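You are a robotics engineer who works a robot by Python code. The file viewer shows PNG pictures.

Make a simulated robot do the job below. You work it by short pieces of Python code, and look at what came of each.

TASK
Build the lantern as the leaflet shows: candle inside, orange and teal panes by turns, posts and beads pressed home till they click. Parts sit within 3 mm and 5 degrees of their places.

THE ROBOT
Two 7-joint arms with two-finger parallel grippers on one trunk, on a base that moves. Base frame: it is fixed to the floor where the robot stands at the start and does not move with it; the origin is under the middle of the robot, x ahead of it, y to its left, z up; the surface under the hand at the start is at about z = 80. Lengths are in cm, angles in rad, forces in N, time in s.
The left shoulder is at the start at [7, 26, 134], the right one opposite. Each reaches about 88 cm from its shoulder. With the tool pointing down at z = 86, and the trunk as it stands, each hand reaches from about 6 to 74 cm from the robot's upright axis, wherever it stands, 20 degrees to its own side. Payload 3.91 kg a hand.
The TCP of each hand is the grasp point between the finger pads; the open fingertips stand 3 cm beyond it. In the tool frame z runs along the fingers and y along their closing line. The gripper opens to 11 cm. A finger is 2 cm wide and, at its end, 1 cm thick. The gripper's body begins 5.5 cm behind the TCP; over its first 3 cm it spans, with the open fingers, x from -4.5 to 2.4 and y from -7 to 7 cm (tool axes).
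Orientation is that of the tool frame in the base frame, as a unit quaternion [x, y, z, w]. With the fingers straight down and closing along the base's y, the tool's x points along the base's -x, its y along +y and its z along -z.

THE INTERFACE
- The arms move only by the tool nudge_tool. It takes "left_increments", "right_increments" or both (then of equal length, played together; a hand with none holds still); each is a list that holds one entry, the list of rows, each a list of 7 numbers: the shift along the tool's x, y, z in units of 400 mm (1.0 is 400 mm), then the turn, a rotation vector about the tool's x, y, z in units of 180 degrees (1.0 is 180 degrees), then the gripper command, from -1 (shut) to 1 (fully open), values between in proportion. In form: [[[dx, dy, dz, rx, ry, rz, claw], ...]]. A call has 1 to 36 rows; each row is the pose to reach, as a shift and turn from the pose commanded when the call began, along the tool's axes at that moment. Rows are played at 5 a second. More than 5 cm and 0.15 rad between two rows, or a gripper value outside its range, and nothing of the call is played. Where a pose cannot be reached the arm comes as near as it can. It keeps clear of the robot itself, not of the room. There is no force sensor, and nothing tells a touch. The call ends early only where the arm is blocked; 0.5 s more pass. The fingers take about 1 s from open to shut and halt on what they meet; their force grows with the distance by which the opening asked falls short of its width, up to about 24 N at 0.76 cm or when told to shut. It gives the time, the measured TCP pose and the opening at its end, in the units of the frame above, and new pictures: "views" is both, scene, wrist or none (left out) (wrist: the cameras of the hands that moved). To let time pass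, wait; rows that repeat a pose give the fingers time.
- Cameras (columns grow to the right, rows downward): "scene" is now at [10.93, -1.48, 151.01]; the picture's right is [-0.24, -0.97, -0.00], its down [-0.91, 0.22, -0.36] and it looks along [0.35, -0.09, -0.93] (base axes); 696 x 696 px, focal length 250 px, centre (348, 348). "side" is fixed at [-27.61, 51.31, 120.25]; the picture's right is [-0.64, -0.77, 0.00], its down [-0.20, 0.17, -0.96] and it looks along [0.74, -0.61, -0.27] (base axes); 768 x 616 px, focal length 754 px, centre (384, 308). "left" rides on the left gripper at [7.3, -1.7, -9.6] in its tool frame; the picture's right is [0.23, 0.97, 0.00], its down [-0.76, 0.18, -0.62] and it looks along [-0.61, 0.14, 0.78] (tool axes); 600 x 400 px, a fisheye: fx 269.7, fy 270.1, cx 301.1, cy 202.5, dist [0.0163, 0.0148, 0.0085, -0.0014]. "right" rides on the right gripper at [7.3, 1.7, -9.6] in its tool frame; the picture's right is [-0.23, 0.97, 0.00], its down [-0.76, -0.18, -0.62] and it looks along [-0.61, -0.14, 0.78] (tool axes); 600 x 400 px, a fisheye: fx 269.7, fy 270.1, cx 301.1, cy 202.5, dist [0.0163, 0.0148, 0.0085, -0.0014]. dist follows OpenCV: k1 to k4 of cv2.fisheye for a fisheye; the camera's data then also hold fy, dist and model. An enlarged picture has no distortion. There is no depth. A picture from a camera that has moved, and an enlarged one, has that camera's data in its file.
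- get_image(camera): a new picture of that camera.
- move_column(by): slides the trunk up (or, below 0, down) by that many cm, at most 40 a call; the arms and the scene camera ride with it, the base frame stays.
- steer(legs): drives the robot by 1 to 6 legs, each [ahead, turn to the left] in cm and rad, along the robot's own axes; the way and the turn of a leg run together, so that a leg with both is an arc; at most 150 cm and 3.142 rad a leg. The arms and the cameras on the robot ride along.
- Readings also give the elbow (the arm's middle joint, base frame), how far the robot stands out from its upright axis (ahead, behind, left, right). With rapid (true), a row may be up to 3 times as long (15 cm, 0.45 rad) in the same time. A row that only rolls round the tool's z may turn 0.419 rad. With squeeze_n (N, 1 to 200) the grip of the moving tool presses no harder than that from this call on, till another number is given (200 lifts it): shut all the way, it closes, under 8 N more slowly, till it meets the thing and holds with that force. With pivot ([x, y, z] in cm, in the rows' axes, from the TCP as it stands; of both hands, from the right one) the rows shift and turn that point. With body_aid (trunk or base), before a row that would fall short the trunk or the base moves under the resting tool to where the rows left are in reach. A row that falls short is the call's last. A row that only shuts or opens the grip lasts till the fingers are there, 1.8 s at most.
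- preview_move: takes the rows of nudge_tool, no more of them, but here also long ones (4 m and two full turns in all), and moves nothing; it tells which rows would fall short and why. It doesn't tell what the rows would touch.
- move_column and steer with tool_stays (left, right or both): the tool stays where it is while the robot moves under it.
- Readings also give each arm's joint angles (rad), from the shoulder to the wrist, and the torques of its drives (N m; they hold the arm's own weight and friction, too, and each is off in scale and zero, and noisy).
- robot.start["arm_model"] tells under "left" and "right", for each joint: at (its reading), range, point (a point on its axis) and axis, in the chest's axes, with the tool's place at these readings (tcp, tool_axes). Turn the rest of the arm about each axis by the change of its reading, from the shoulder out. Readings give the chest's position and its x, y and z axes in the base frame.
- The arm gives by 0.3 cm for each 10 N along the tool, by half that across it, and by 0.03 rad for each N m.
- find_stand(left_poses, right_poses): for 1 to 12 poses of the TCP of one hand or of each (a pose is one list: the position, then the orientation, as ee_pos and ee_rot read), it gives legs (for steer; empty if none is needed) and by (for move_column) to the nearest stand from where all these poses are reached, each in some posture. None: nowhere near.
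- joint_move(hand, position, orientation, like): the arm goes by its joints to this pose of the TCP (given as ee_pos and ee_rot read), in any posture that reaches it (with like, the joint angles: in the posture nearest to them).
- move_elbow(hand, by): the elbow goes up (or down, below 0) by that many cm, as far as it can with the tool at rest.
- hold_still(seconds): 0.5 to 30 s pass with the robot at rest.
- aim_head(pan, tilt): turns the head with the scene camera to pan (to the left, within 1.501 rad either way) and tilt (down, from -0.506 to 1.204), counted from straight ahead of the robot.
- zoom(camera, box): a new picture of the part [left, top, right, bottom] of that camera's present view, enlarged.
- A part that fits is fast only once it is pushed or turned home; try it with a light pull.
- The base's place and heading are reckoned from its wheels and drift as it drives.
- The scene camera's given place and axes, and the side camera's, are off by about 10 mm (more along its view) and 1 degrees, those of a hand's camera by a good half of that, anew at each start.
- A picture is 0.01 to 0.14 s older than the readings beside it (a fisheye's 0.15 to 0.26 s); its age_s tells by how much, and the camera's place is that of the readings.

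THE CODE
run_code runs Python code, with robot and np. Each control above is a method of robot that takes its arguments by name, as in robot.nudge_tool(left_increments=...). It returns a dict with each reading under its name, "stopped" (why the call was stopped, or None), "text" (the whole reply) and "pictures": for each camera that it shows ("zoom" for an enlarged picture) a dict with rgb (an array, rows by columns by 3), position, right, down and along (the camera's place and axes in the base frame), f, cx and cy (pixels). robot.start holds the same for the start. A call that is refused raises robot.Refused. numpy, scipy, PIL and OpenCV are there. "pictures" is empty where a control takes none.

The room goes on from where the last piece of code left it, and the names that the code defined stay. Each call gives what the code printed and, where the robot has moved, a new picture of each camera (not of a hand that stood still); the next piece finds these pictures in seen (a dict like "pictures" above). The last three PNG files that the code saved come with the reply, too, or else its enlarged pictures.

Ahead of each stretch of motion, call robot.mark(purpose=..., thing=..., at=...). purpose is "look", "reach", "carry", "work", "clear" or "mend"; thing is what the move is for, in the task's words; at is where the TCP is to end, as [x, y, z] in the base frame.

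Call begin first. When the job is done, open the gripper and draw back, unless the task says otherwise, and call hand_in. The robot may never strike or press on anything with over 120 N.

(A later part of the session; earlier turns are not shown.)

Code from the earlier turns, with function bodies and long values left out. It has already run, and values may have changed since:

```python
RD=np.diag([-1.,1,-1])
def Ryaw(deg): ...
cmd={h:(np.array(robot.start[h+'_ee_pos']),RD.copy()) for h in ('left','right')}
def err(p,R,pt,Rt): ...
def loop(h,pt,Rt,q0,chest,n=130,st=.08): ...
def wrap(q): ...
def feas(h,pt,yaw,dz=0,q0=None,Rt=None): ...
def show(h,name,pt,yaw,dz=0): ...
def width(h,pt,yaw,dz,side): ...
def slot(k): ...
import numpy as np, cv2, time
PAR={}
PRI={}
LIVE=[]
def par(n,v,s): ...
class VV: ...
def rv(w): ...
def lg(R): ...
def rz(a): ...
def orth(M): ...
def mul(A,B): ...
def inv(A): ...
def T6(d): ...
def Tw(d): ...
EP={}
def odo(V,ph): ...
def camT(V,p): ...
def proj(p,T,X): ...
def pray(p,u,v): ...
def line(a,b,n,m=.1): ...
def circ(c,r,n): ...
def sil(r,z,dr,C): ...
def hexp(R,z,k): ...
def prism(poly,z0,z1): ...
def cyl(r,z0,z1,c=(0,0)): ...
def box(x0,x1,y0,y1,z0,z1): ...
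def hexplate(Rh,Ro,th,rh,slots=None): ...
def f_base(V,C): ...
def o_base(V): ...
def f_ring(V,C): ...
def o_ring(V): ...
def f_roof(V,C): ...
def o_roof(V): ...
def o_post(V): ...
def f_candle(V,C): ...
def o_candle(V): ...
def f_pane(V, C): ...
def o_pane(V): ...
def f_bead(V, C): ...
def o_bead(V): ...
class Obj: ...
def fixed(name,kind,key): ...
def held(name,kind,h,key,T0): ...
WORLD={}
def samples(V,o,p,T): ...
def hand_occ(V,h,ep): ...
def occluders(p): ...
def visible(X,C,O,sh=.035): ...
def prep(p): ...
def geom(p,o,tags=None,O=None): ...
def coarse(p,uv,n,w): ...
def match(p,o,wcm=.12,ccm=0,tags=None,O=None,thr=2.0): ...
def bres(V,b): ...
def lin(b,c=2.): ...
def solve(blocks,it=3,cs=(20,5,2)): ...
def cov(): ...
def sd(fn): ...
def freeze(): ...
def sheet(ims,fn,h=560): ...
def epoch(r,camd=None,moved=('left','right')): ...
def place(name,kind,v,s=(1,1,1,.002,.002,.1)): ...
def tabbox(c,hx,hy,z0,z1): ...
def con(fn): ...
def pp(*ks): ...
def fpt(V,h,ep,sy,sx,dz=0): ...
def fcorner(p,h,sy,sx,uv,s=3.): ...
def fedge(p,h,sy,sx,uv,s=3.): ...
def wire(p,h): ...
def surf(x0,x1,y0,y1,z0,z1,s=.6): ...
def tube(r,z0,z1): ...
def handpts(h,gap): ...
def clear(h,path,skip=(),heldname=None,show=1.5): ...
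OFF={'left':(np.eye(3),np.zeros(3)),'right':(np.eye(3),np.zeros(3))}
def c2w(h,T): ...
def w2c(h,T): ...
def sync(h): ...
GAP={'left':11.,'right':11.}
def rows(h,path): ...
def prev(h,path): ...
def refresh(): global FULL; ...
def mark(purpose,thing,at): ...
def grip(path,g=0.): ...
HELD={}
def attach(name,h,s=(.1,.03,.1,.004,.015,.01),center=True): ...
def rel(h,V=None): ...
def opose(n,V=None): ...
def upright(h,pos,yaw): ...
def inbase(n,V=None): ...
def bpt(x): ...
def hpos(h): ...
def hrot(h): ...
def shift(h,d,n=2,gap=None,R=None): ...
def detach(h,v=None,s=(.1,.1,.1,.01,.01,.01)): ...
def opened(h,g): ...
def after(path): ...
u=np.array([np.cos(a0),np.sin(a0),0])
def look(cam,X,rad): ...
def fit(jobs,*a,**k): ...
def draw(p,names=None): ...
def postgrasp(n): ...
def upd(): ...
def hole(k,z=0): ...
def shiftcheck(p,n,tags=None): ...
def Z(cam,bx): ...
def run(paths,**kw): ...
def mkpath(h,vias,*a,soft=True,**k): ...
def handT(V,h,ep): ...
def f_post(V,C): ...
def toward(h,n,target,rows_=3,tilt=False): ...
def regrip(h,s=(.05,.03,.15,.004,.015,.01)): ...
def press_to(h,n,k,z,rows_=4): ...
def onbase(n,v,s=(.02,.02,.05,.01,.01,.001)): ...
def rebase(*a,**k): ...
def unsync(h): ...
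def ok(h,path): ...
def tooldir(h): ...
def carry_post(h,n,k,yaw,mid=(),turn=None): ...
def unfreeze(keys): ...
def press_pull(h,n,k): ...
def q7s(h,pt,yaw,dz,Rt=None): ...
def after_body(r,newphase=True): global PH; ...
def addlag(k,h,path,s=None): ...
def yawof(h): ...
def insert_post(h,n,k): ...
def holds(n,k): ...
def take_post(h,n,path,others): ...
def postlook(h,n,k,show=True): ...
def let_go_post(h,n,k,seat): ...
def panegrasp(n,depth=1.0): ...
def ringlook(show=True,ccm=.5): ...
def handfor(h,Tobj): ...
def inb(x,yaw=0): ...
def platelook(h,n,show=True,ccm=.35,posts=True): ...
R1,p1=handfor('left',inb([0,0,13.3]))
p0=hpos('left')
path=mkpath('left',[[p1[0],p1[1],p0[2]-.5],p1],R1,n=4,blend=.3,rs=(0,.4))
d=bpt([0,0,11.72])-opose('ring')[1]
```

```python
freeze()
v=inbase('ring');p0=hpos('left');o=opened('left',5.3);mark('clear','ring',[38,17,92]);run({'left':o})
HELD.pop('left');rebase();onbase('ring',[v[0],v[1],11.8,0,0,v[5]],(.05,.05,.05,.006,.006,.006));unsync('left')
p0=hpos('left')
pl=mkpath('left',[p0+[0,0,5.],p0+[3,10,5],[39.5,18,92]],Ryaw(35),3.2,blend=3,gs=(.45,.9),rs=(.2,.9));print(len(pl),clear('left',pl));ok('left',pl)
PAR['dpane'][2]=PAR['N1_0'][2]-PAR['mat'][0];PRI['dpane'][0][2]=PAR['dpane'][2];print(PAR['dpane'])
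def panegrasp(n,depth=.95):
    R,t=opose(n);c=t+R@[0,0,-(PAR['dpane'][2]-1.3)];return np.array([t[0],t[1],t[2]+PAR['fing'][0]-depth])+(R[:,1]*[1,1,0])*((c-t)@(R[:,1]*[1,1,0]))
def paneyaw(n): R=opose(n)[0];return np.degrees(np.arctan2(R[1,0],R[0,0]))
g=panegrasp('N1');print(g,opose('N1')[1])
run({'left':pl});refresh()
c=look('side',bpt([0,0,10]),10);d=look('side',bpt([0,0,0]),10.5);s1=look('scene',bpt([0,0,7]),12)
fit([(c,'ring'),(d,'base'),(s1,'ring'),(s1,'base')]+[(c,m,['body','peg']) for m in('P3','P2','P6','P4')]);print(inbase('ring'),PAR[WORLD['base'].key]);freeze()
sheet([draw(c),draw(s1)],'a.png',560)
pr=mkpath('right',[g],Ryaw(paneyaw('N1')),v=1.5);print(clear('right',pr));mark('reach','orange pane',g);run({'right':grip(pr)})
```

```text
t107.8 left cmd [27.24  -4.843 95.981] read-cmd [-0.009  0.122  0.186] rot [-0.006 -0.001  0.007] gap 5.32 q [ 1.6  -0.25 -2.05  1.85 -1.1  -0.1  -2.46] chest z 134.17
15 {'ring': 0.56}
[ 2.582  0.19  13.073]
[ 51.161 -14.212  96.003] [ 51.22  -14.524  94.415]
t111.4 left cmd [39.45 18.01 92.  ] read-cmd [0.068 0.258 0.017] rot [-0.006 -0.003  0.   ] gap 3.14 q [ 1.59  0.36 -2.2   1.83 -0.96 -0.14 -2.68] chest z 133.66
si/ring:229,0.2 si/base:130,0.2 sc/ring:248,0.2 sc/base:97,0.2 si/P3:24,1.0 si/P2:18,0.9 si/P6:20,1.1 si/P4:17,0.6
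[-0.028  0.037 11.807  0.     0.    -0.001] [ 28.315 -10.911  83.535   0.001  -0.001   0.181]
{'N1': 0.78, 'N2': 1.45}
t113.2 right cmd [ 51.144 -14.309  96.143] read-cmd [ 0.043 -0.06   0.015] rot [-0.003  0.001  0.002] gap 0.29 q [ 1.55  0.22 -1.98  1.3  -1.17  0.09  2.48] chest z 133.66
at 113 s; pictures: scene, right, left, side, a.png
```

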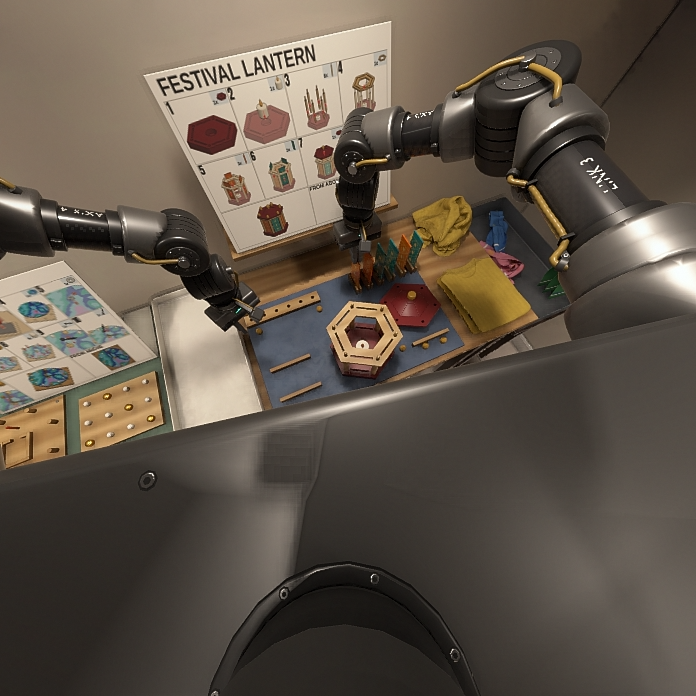

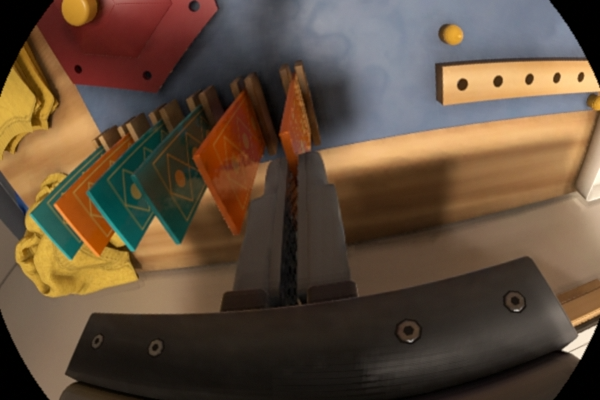

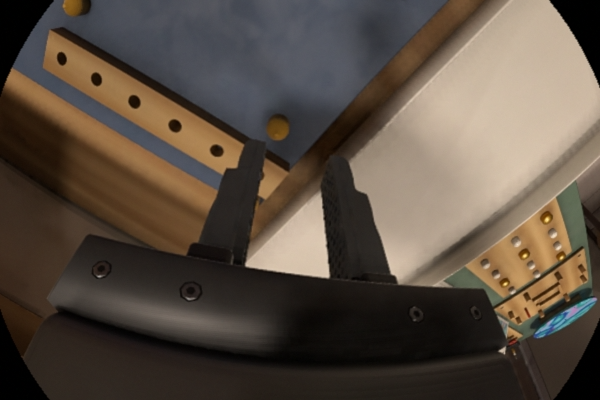

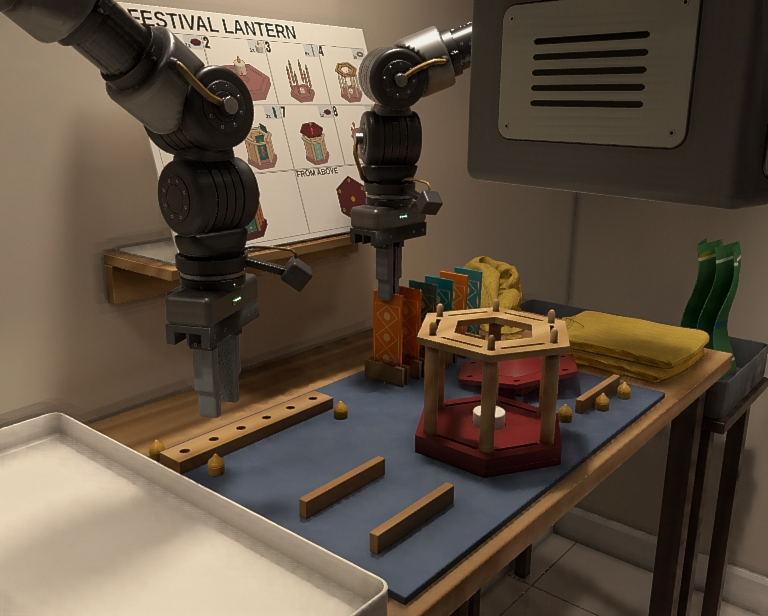

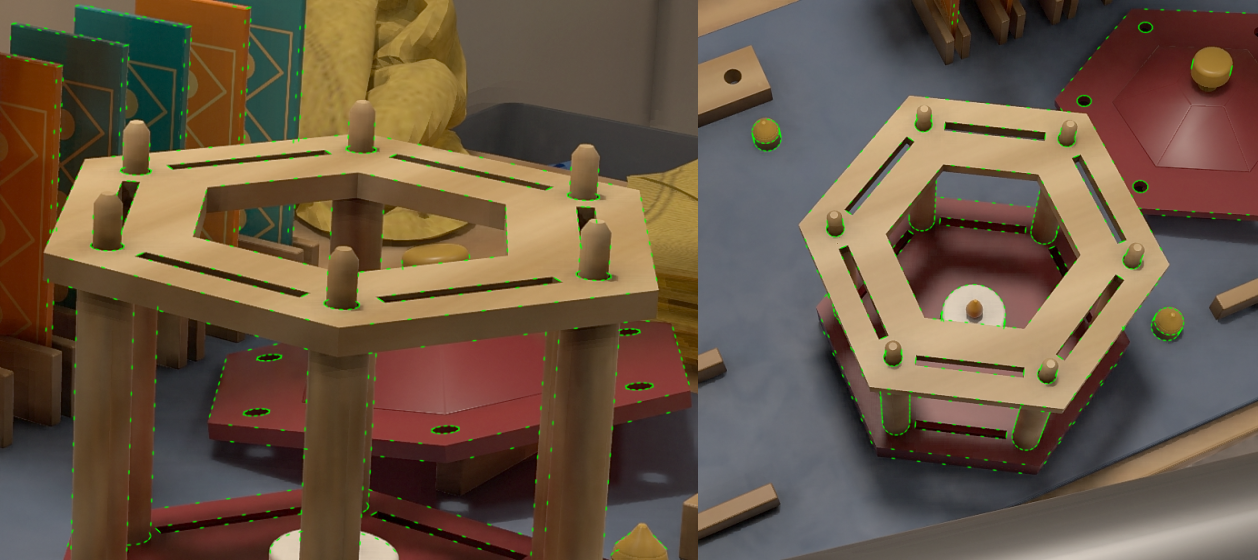

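```python
def attach_pane(n):
    V=VV();R,t=mul(inv(handT(V,'right',max(EP))),opose(n));t=t.copy();t[1]=0;w=lg(RD@R);R=RD@rv([0,w[1],0])
    key='g_%s_%d'%(n,max(EP));par(key,np.zeros(6),(.1,.06,.08,.012,.012,.012));WORLD[n]=held(n,'pane','right',key,(R,t));WORLD[n].key=key;HELD['right']=n
def slotT(deg,z,flip=False,bias=.5):
    "pane pose over the slot whose normal is deg in the base's axes; z = height of the pane's foot over the base's top"
    a=np.radians(deg);rr=inbase('ring');c=6.585*np.array([np.cos(a),np.sin(a),0])+bias*np.r_[rr[:2],0];Rb,tb=opose('base');yb=np.arctan2(Rb[1,0],Rb[0,0])
    return rz(yb+a-np.pi/2+np.pi*flip+bias*rr[5]),bpt(c+[0,0,z+PAR['dpane'][2]])
def paneoff(n,deg,V=None):
    "foot offset (along, across, height), offset at the ring (along, across) against the ring's slot, yaw, leans"
    V=V or VV();a=np.radians(deg);S=(rz(a-np.pi/2),6.585*np.array([np.cos(a),np.sin(a),0]));H=V['dpane'][2]
    R,t=mul(inv(mul(opose('base',V),S)),opose(n,V));foot=t-R[:,2]*H
    R2,t2=mul(inv(mul(opose('ring',V),S)),opose(n,V));at=t2-R2[:,2]*min(t2[2],H)
    return np.r_[foot,at[:2],np.arctan(R[1,0]/R[0,0]),R[0,2],R[1,2]]
def panelook(n,deg,show=True,ccm=.3,free=True):
    refresh();R,t=opose(n);H=PAR['dpane'][2];foot=t-R[:,2]*H;rc=opose('ring')[1];zc=max(foot[2],rc[2])
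    a=look('right',rc,11);b=look('right',[t[0],t[1],zc+.25*(t[2]-zc)],4.5);b2=look('right',t-[0,0,.5],3.5) if t[2]-zc>5 else None
    c=look('side',[t[0],t[1],foot[2]+4],8);c2=look('side',rc,10);d=look('side',bpt([0,0,0]),10.5);s1=look('scene',[t[0],t[1],(foot[2]+rc[2])/2+1],9)
    fit([(a,'ring'),(b,'ring'),(b,n),(b2,n),(c,n),(c2,'ring'),(d,'base'),(s1,'ring'),(s1,n)],ccm=ccm);sync('right');v,e=sd(lambda V:paneoff(n,deg,V))
    print('foot',v[:3],'ring',v[3:5],'yaw',round(v[5],4),'lean',v[6:],'sd',e,'OFF',OFF['right'][1],lg(OFF['right'][0]),'base',PAR[WORLD['base'].key])
    if show: sheet([draw(b),draw(c),draw(s1)],'a.png',560)
    return v,(b,b2,c,s1)
def carry_pane(n,deg,yaw,mid):
    flip=abs(((np.degrees(PAR[WORLD['base'].key][5])+deg-90-yaw)+180)%360-180)>90
    unsync('right');R1,p1=handfor('right',slotT(deg,12.35,flip));p0=hpos('right')
    path=mkpath('right',[p0+[0,0,6],p0-3.5*u+[0,0,10]]+[[m[0],m[1],p1[2]+2.4] for m in mid]+[p1+[0,0,2.4],p1],R1,blend=2.5,v=3.2,w=.135,rs=(.2,.88),turn=1)
    print(len(path),p1,clear('right',path[3:],heldname=n),clear('right',path[:4],skip=[n]));return path,flip
attach_pane('N1');a=look('right',opose('N1')[1]+[0,-1,-4],7);c=look('side',opose('N1')[1]+[0,0,-4],8)
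fit([(a,'N1'),(c,'N1'),(a,'N2'),(a,'N3')]);print(rel('right')[1],lg(RD@rel('right')[0]),opose('N1')[1]);LIVE[:]=[];sheet([draw(a),draw(c)],'b.png',500);attach_pane('N1')
path,flip=carry_pane('N1',270,190.4,[(38,-19)]);ok('right',path)
```

```text
ri/N1:30,1.2 si/N1:38,1.2 ri/N2:43,0.6 ri/N3:33,0.9
[-0.074  0.003  1.682] [ 0.021  0.011 -0.008] [ 51.219 -14.324  94.438]
39 [ 29.556 -17.369 110.599] {'*prack': -0.08, '*ring': 0.54, '*P5': 0.78, '*P4': 0.82} {}
at 113 s; pictures: scene, side, b.png
```

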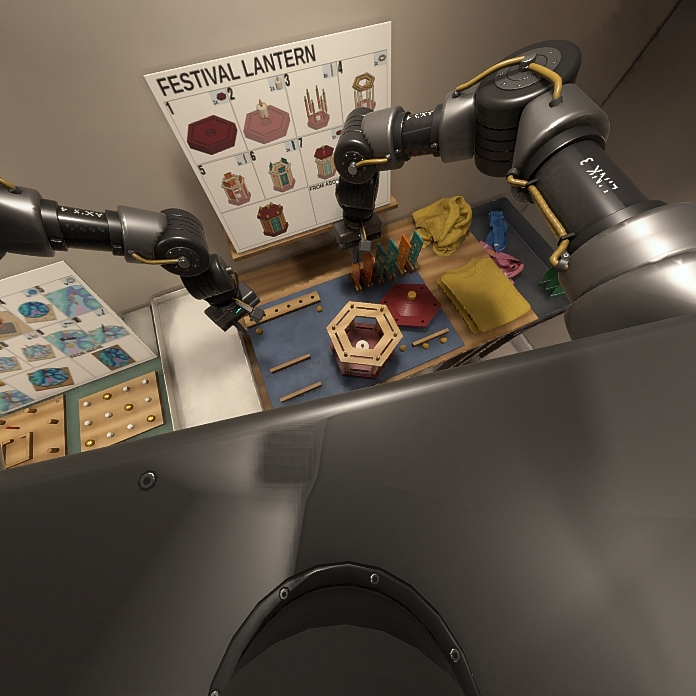

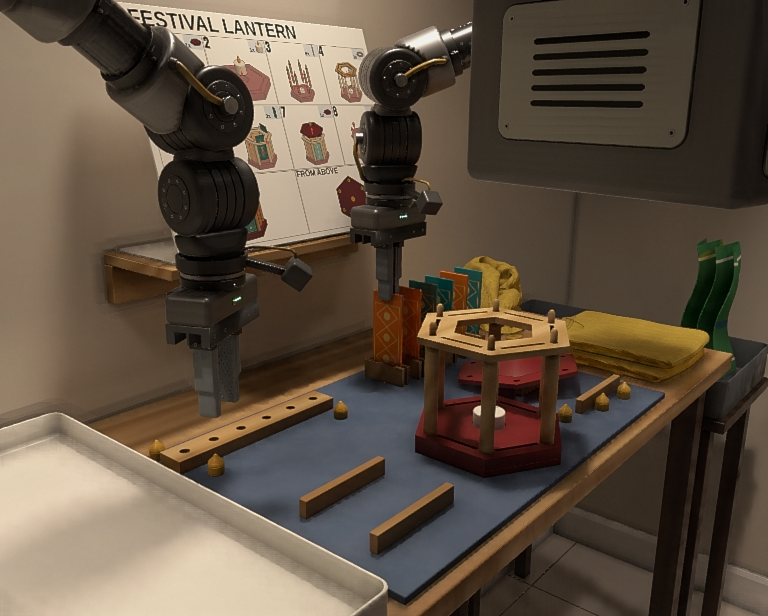

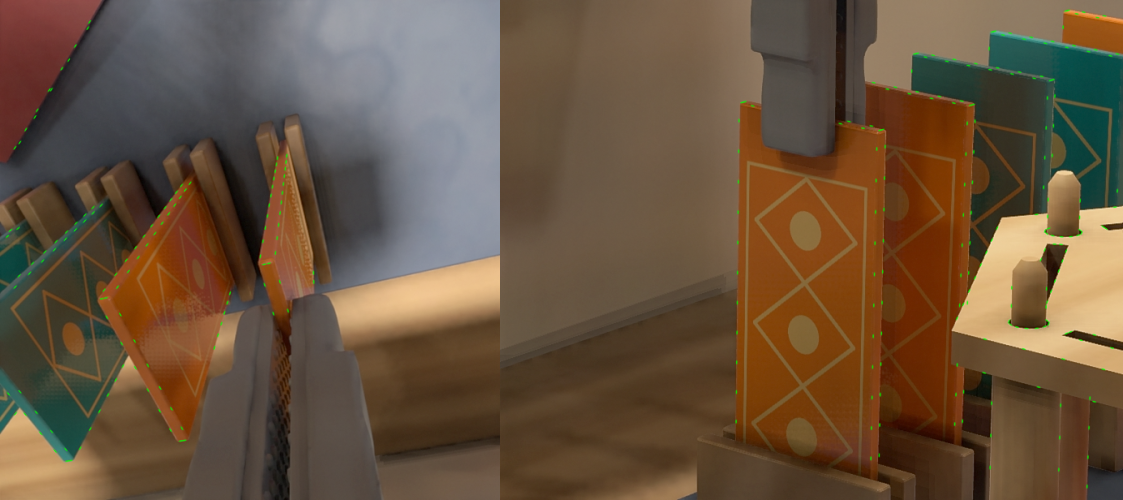

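```python
def carry_pane(n,deg,yaw,mid):
    flip=abs(((np.degrees(PAR[WORLD['base'].key][5])+deg-90-yaw)+180)%360-180)>90
    unsync('right');R1,p1=handfor('right',slotT(deg,12.35,flip));p0=hpos('right')
    path=mkpath('right',[p0+[0,0,6],p0-3.5*u+[0,0,10]]+[[m[0],m[1],p1[2]+2.4] for m in mid]+[p1+[0,0,2.4],p1],R1,blend=2.5,v=3.,w=.145,rs=(.15,.91),turn=1)
    k=next(i for i,x in enumerate(path) if x[0][2]>path[0][0][2]+3.2)
    print(len(path),p1,clear('right',path[k:],heldname=n),clear('right',path[:k],skip=[n]));return path,flip
path,flip=carry_pane('N1',270,190.4,[(38,-19)]);ok('right',path)
mark('carry','orange pane',path[-1][0]-[0,0,12.5]);run({'right':path});v,ims=panelook('N1',270,ccm=.4);print(rel('right')[1],lg(RD@rel('right')[0]))
```

```text
33 [ 29.556 -17.369 110.599] {'*ring': 0.54, '*P5': 0.78, '*P4': 0.85} {}
t119.9 right cmd [ 29.597 -17.373 110.586] read-cmd [-0.027 -0.032 -0.129] rot [ 0.006 -0.    -0.003] gap 0.29 q [ 1.98  0.41 -2.01  2.41 -1.11  0.07  0.18] chest z 134.1
ri/ring:209,0.3 ri/ring:49,0.4 ri/N1:46,0.7 ri/N1:21,0.6 si/N1:42,1.5 si/ring:224,0.3 si/base:130,0.2 sc/ring:229,0.2 sc/N1:49,1.6
foot [ 0.167 -0.019 12.243] ring [0.134 0.017] yaw -0.0046 lean [-0.007  0.001] sd [0.011 0.013 0.01  0.008 0.008 0.002 0.001 0.001] OFF [-0.114 -0.003 -0.023] [ 0.005 -0.001 -0.003] base [ 28.319 -10.912  83.534   0.     -0.001   0.181]
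[-0.067  0.023  1.643] [ 0.004  0.003 -0.001]
at 120 s; pictures: scene, right, side, a.png
```

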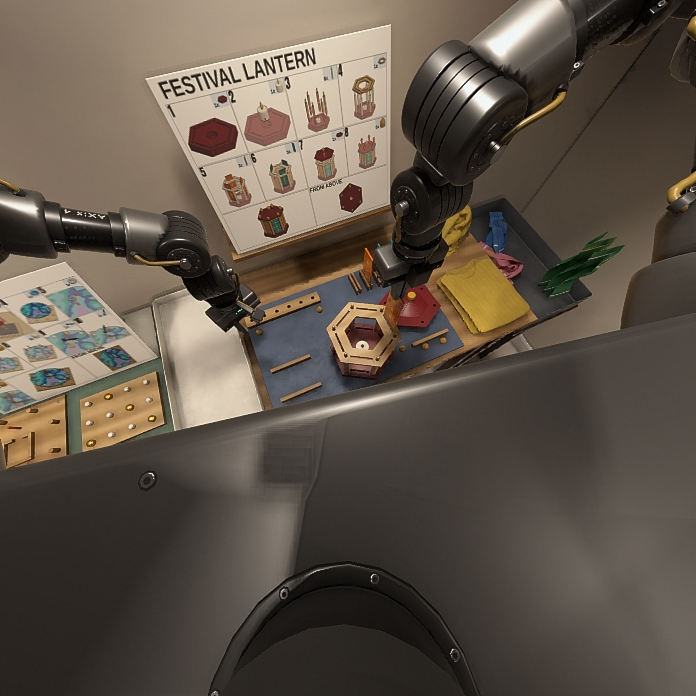

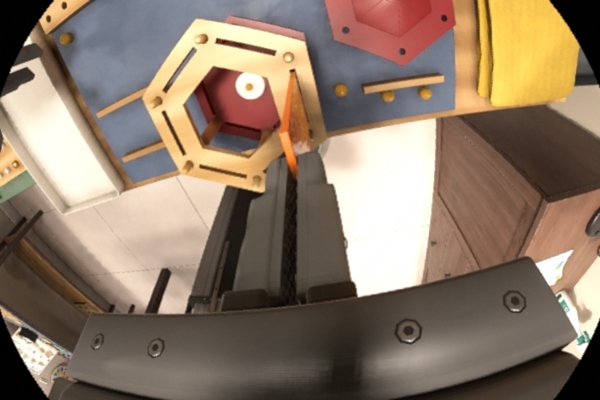

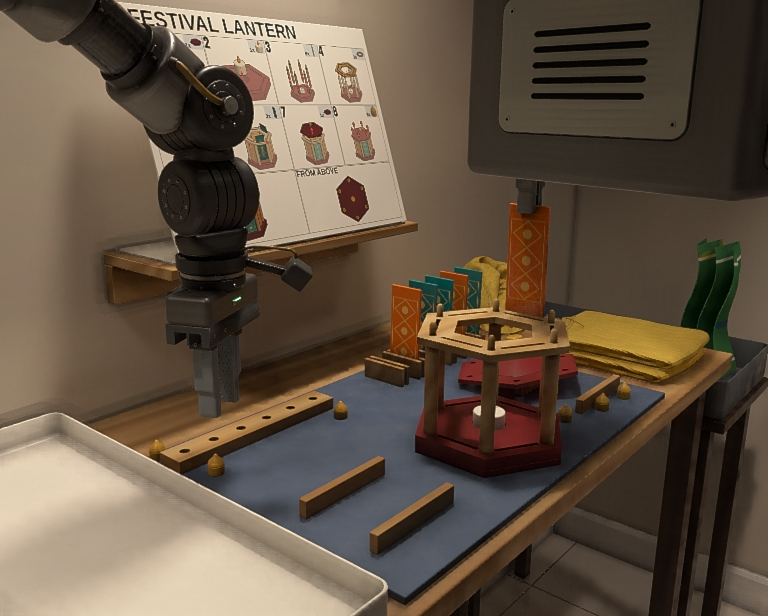

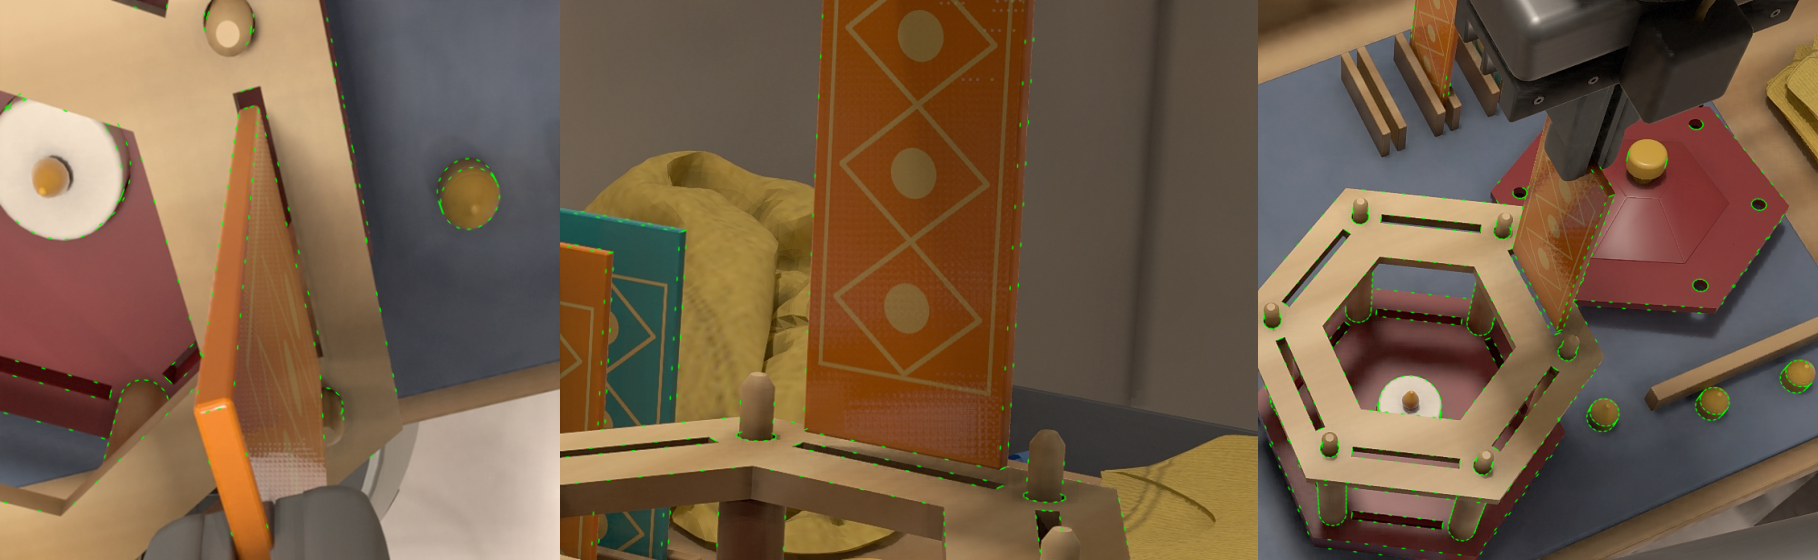

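```python
pp('dpane');freeze()
def pane_move(n,deg,flip,z,rows_=2,rot=True,bias=1.,frac=None):
    T=slotT(deg,z,flip,bias);p0=hpos('right')
    if rot: R1,p1=handfor('right',T)
    else:
        R,t=opose(n);H=PAR['dpane'][2];zr=opose('ring')[1][2];k=min(H,t[2]-zr)   # keep the point at the ring on the slot
        cur=t-R[:,2]*k;des=T[1].copy();p1=p0+np.r_[(des-cur)[:2],des[2]-t[2]];R1=None
    print('move',p1-p0,None if R1 is None else lg(R1@hrot('right').T))
    if frac: return mkpath('right',[[p1[0],p1[1],p0[2]+frac*(p1[2]-p0[2])],p1],R1,n=rows_,blend=.1,rs=(0,max(frac,.3)))
    return mkpath('right',[p1],R1,n=rows_)
run({'right':pane_move('N1',270,flip,12.0)});v,ims=panelook('N1',270,show=False)
R,t=opose('N1');ft=t-R[:,2]*13.;z1=look('side',ft,3);z2=look('right',ft+R@[-2.6*np.sign((R@[1,0,0])@tooldir('right')),0,0],1.5)
sheet([draw(z2),draw(z1)],'a.png',600)
```

```text
dpane [ 2.582  0.189 13.146] +- [0.002 0.001 0.028]
move [ 0.038  0.033 -0.242] [ 0.    -0.006  0.004]
t120.8 right cmd [ 29.636 -17.34  110.344] read-cmd [ 0.079  0.111 -0.035] rot [ 0.002 -0.003  0.004] gap 0.29 q [ 1.98  0.4  -2.01  2.42 -1.12  0.06  0.18] chest z 134.1
ri/ring:209,0.4 ri/ring:51,0.3 ri/N1:46,0.8 ri/N1:21,0.8 si/N1:42,1.3 si/ring:224,0.3 si/base:130,0.2 sc/ring:229,0.2 sc/N1:48,1.2
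foot [-0.059 -0.01  11.962] ring [-0.092  0.024] yaw 0.0048 lean [ 0.001 -0.005] sd [0.01  0.012 0.01  0.007 0.006 0.001 0.001 0.001] OFF [-0.045  0.059 -0.075] [ 0.001 -0.003  0.003] base [ 28.32  -10.91   83.535   0.001  -0.001   0.181]
at 121 s; pictures: scene, side, a.png
```

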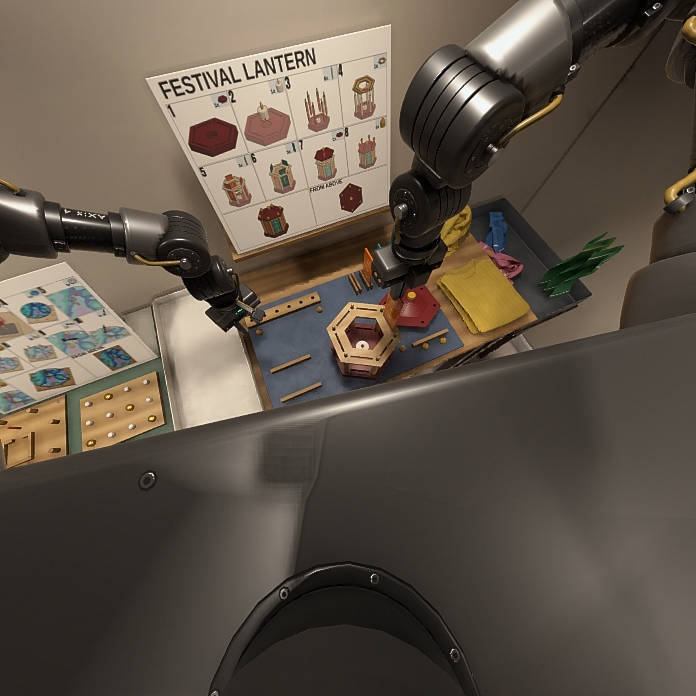

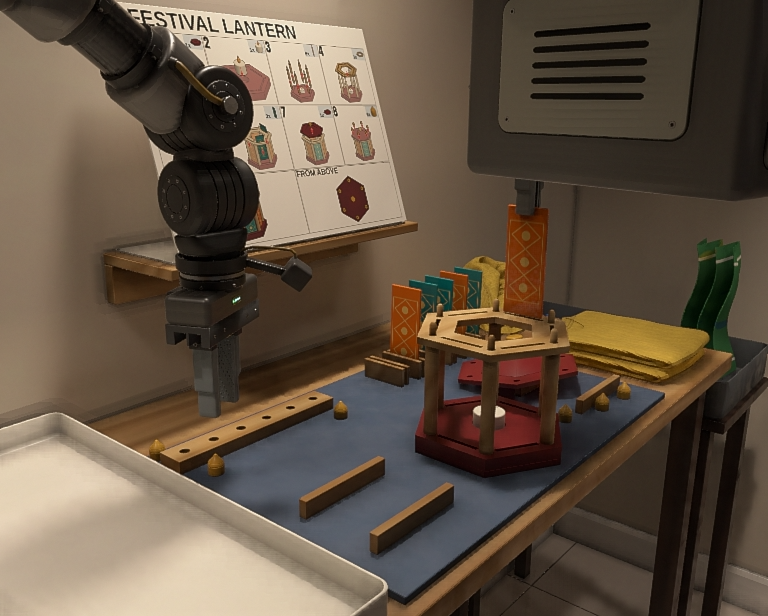

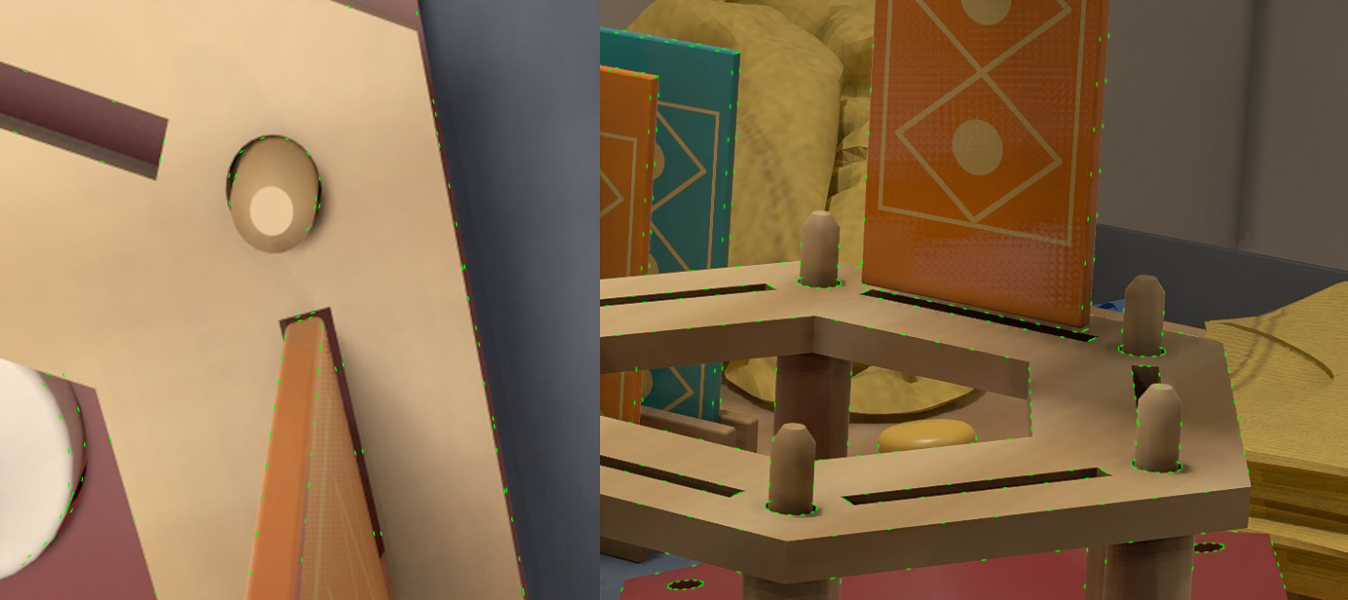

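```python
freeze()
def pane_step(n,deg,z,rows_=3,gain=.8,frac=.12,aim='ring'):
    v=paneoff(n,deg);S=opose('base')[0]@rz(np.radians(deg)-np.pi/2);e=v[3:5] if aim=='ring' else v[:2] if aim=='foot' else np.array(aim)
    d=S@np.r_[-gain*e,z-v[2]];p0=hpos('right');print('move',d)
    first=[(cmd['right'][0]+[d[0],d[1],frac*d[2]],cmd['right'][1].copy(),GAP['right'])] if frac else []
    return first+mkpath('right',[p0+d],n=rows_,start=first[-1] if first else None)
run({'right':pane_step('N1',270,11.35,2)});v,ims=panelook('N1',270)
```

```text
move [-0.076  0.006 -0.612]
t121.8 right cmd [ 29.56  -17.334 109.732] read-cmd [0.037 0.027 0.009] rot [ 0.002 -0.003  0.004] gap 0.29 q [ 1.96  0.4  -2.01  2.41 -1.12  0.04  0.18] chest z 134.1
ri/ring:211,0.4 ri/ring:50,0.4 ri/N1:38,0.8 ri/N1:19,0.8 si/N1:33,1.5 si/ring:217,0.3 si/base:130,0.2 sc/ring:230,0.2 sc/N1:40,1.2
foot [ 0.038  0.024 11.425] ring [0.006 0.055] yaw 0.0049 lean [ 0.    -0.007] sd [0.01  0.014 0.035 0.008 0.009 0.001 0.001 0.001] OFF [-0.048  0.033  0.01 ] [-0.001 -0.002  0.003] base [ 28.32  -10.909  83.535   0.001  -0.001   0.181]
at 122 s; pictures: scene, right, side, a.png
```

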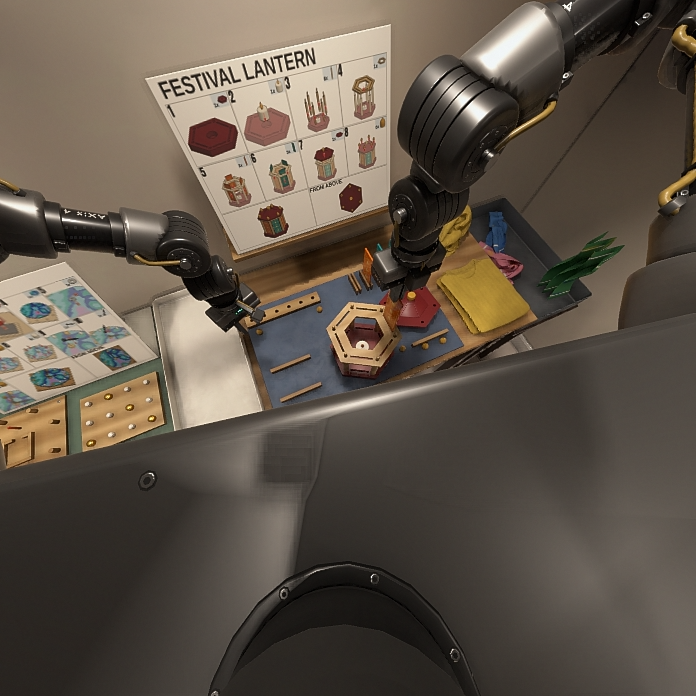

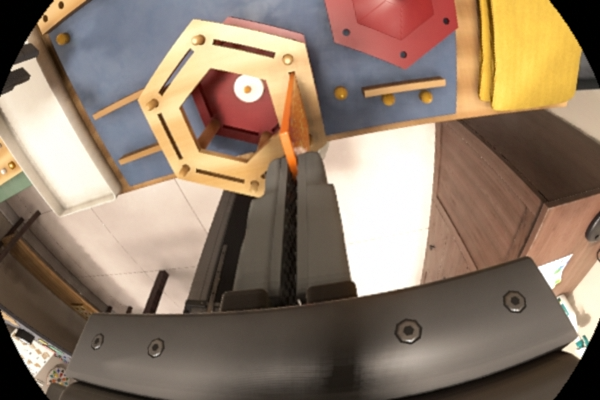

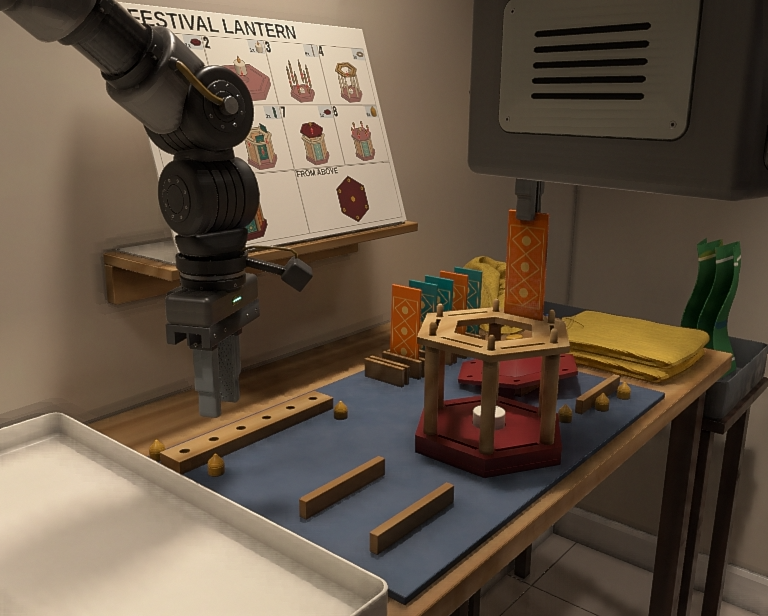

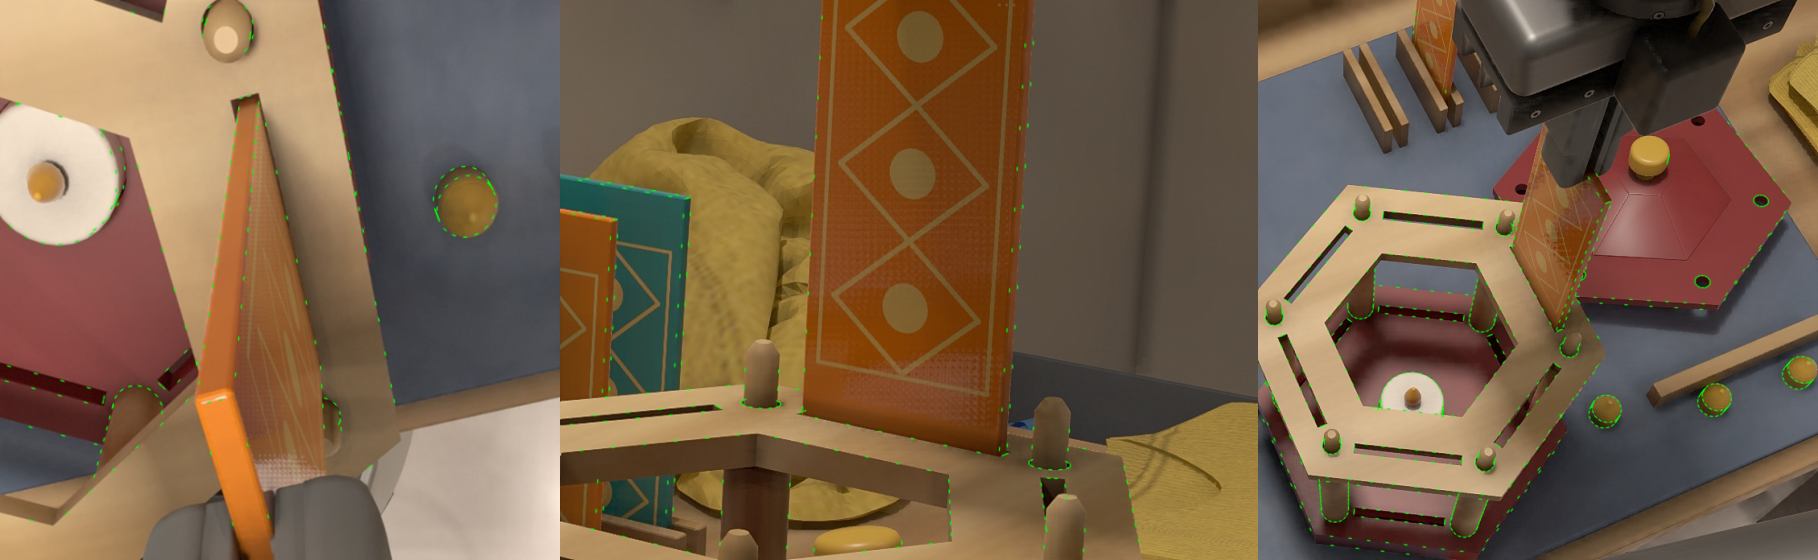

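```python
freeze()
path=pane_step('N1',270,.35,7,aim='foot',frac=0);print(prev('right',path));run({'right':path});regrip('right',(.02,.02,.04,.004,.006,.004));v,ims=panelook('N1',270)
```

```text
move [  0.032   0.03  -11.075]
every row is in reach
t123.5 right cmd [ 29.592 -17.304  98.657] read-cmd [-0.095  0.023 -0.171] rot [ 0.002 -0.003  0.004] gap 0.29 q [ 1.68  0.36 -2.13  2.28 -1.09 -0.25  0.07] chest z 133.74
ri/ring:174,0.5 ri/ring:35,0.4 ri/N1:10,0.4 si/N1:32,0.7 si/ring:213,0.7 si/base:125,0.2 sc/ring:197,0.2 sc/N1:11,1.2
foot [ 0.144 -0.022  0.235] ring [ 0.064 -0.028] yaw -0.002 lean [-0.004 -0.003] sd [0.016 0.025 0.014 0.01  0.012 0.003 0.001 0.002] OFF [-0.129 -0.01  -0.069] [ 0.002 -0.003  0.002] base [ 28.321 -10.91   83.535   0.001  -0.001   0.181]
at 124 s; pictures: scene, right, side, a.png
```

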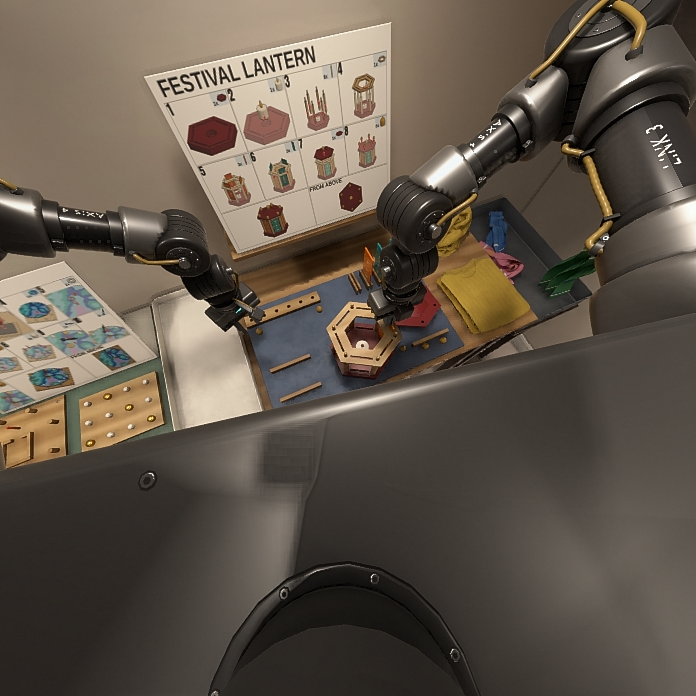

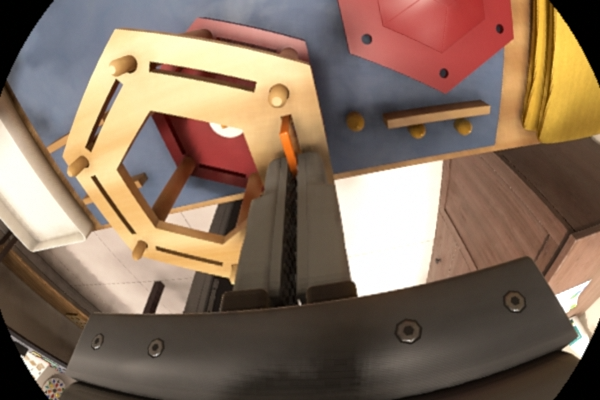

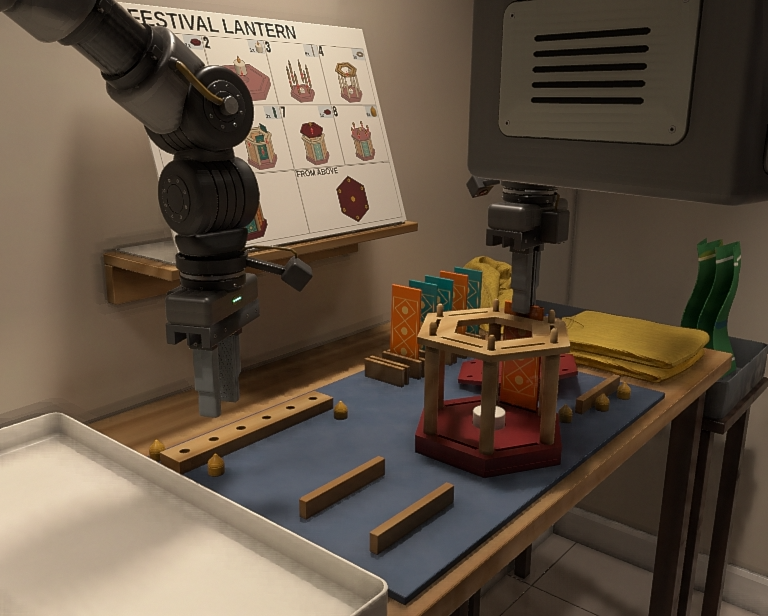

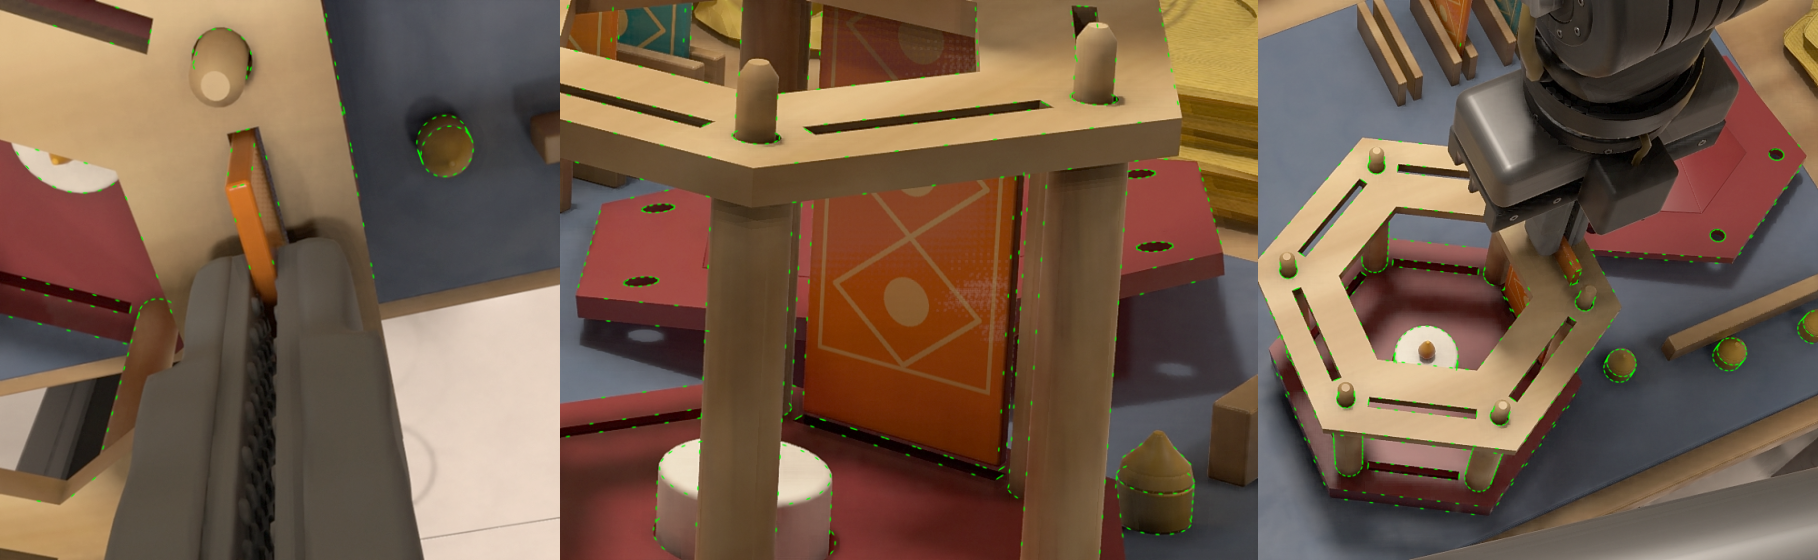

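```python
def rering():
    v=PAR[WORLD['ring'].key].copy();v[2]=11.805;v[3:5]=0;onbase('ring',v,(.04,.04,.01,.001,.001,.005))
LIVE[:]=[];rering();v,ims=panelook('N1',270,False);print(inbase('ring'));freeze()
run({'right':pane_step('N1',270,-.27,2,aim='foot',gain=.8)});rering();regrip('right',(.02,.02,.04,.004,.006,.004));v,ims=panelook('N1',270);print(inbase('ring'))
```

```text
ri/ring:174,0.5 ri/ring:35,0.4 ri/N1:10,0.5 si/N1:32,0.4 si/ring:209,0.3 si/base:125,0.2 sc/ring:197,0.2 sc/N1:11,0.8
foot [ 0.129 -0.002  0.224] ring [ 0.047 -0.025] yaw -0.0012 lean [-0.002 -0.003] sd [0.018 0.03  0.016 0.01  0.012 0.003 0.001 0.002] OFF [-0.139 -0.028 -0.081] [ 0.002 -0.003  0.002] base [ 28.321 -10.909  83.535   0.001  -0.001   0.181]
[-0.054  0.017 11.804 -0.    -0.    -0.001]
move [ 0.102  0.017 -0.494]
t124.4 right cmd [ 29.694 -17.286  98.163] read-cmd [ 0.128 -0.029 -0.027] rot [ 0.002 -0.002  0.003] gap 0.29 q [ 1.67  0.36 -2.14  2.26 -1.09 -0.25  0.05] chest z 133.74
ri/ring:174,0.5 ri/ring:34,0.4 ri/N1:8,0.5 si/N1:24,0.6 si/ring:211,0.3 si/base:117,0.2 sc/ring:196,0.2 sc/N1:7,0.6
foot [-0.113  0.018 -0.119] ring [-0.057 -0.013] yaw 0.0001 lean [-0.001 -0.003] sd [0.027 0.046 0.035 0.01  0.01  0.003 0.002 0.003] OFF [-0.008 -0.039  0.067] [ 0.002 -0.003  0.005] base [ 28.324 -10.909  83.535   0.001  -0.      0.181]
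[ 0.014  0.002 11.807  0.     0.     0.008]
at 124 s; pictures: scene, right, side, a.png
```

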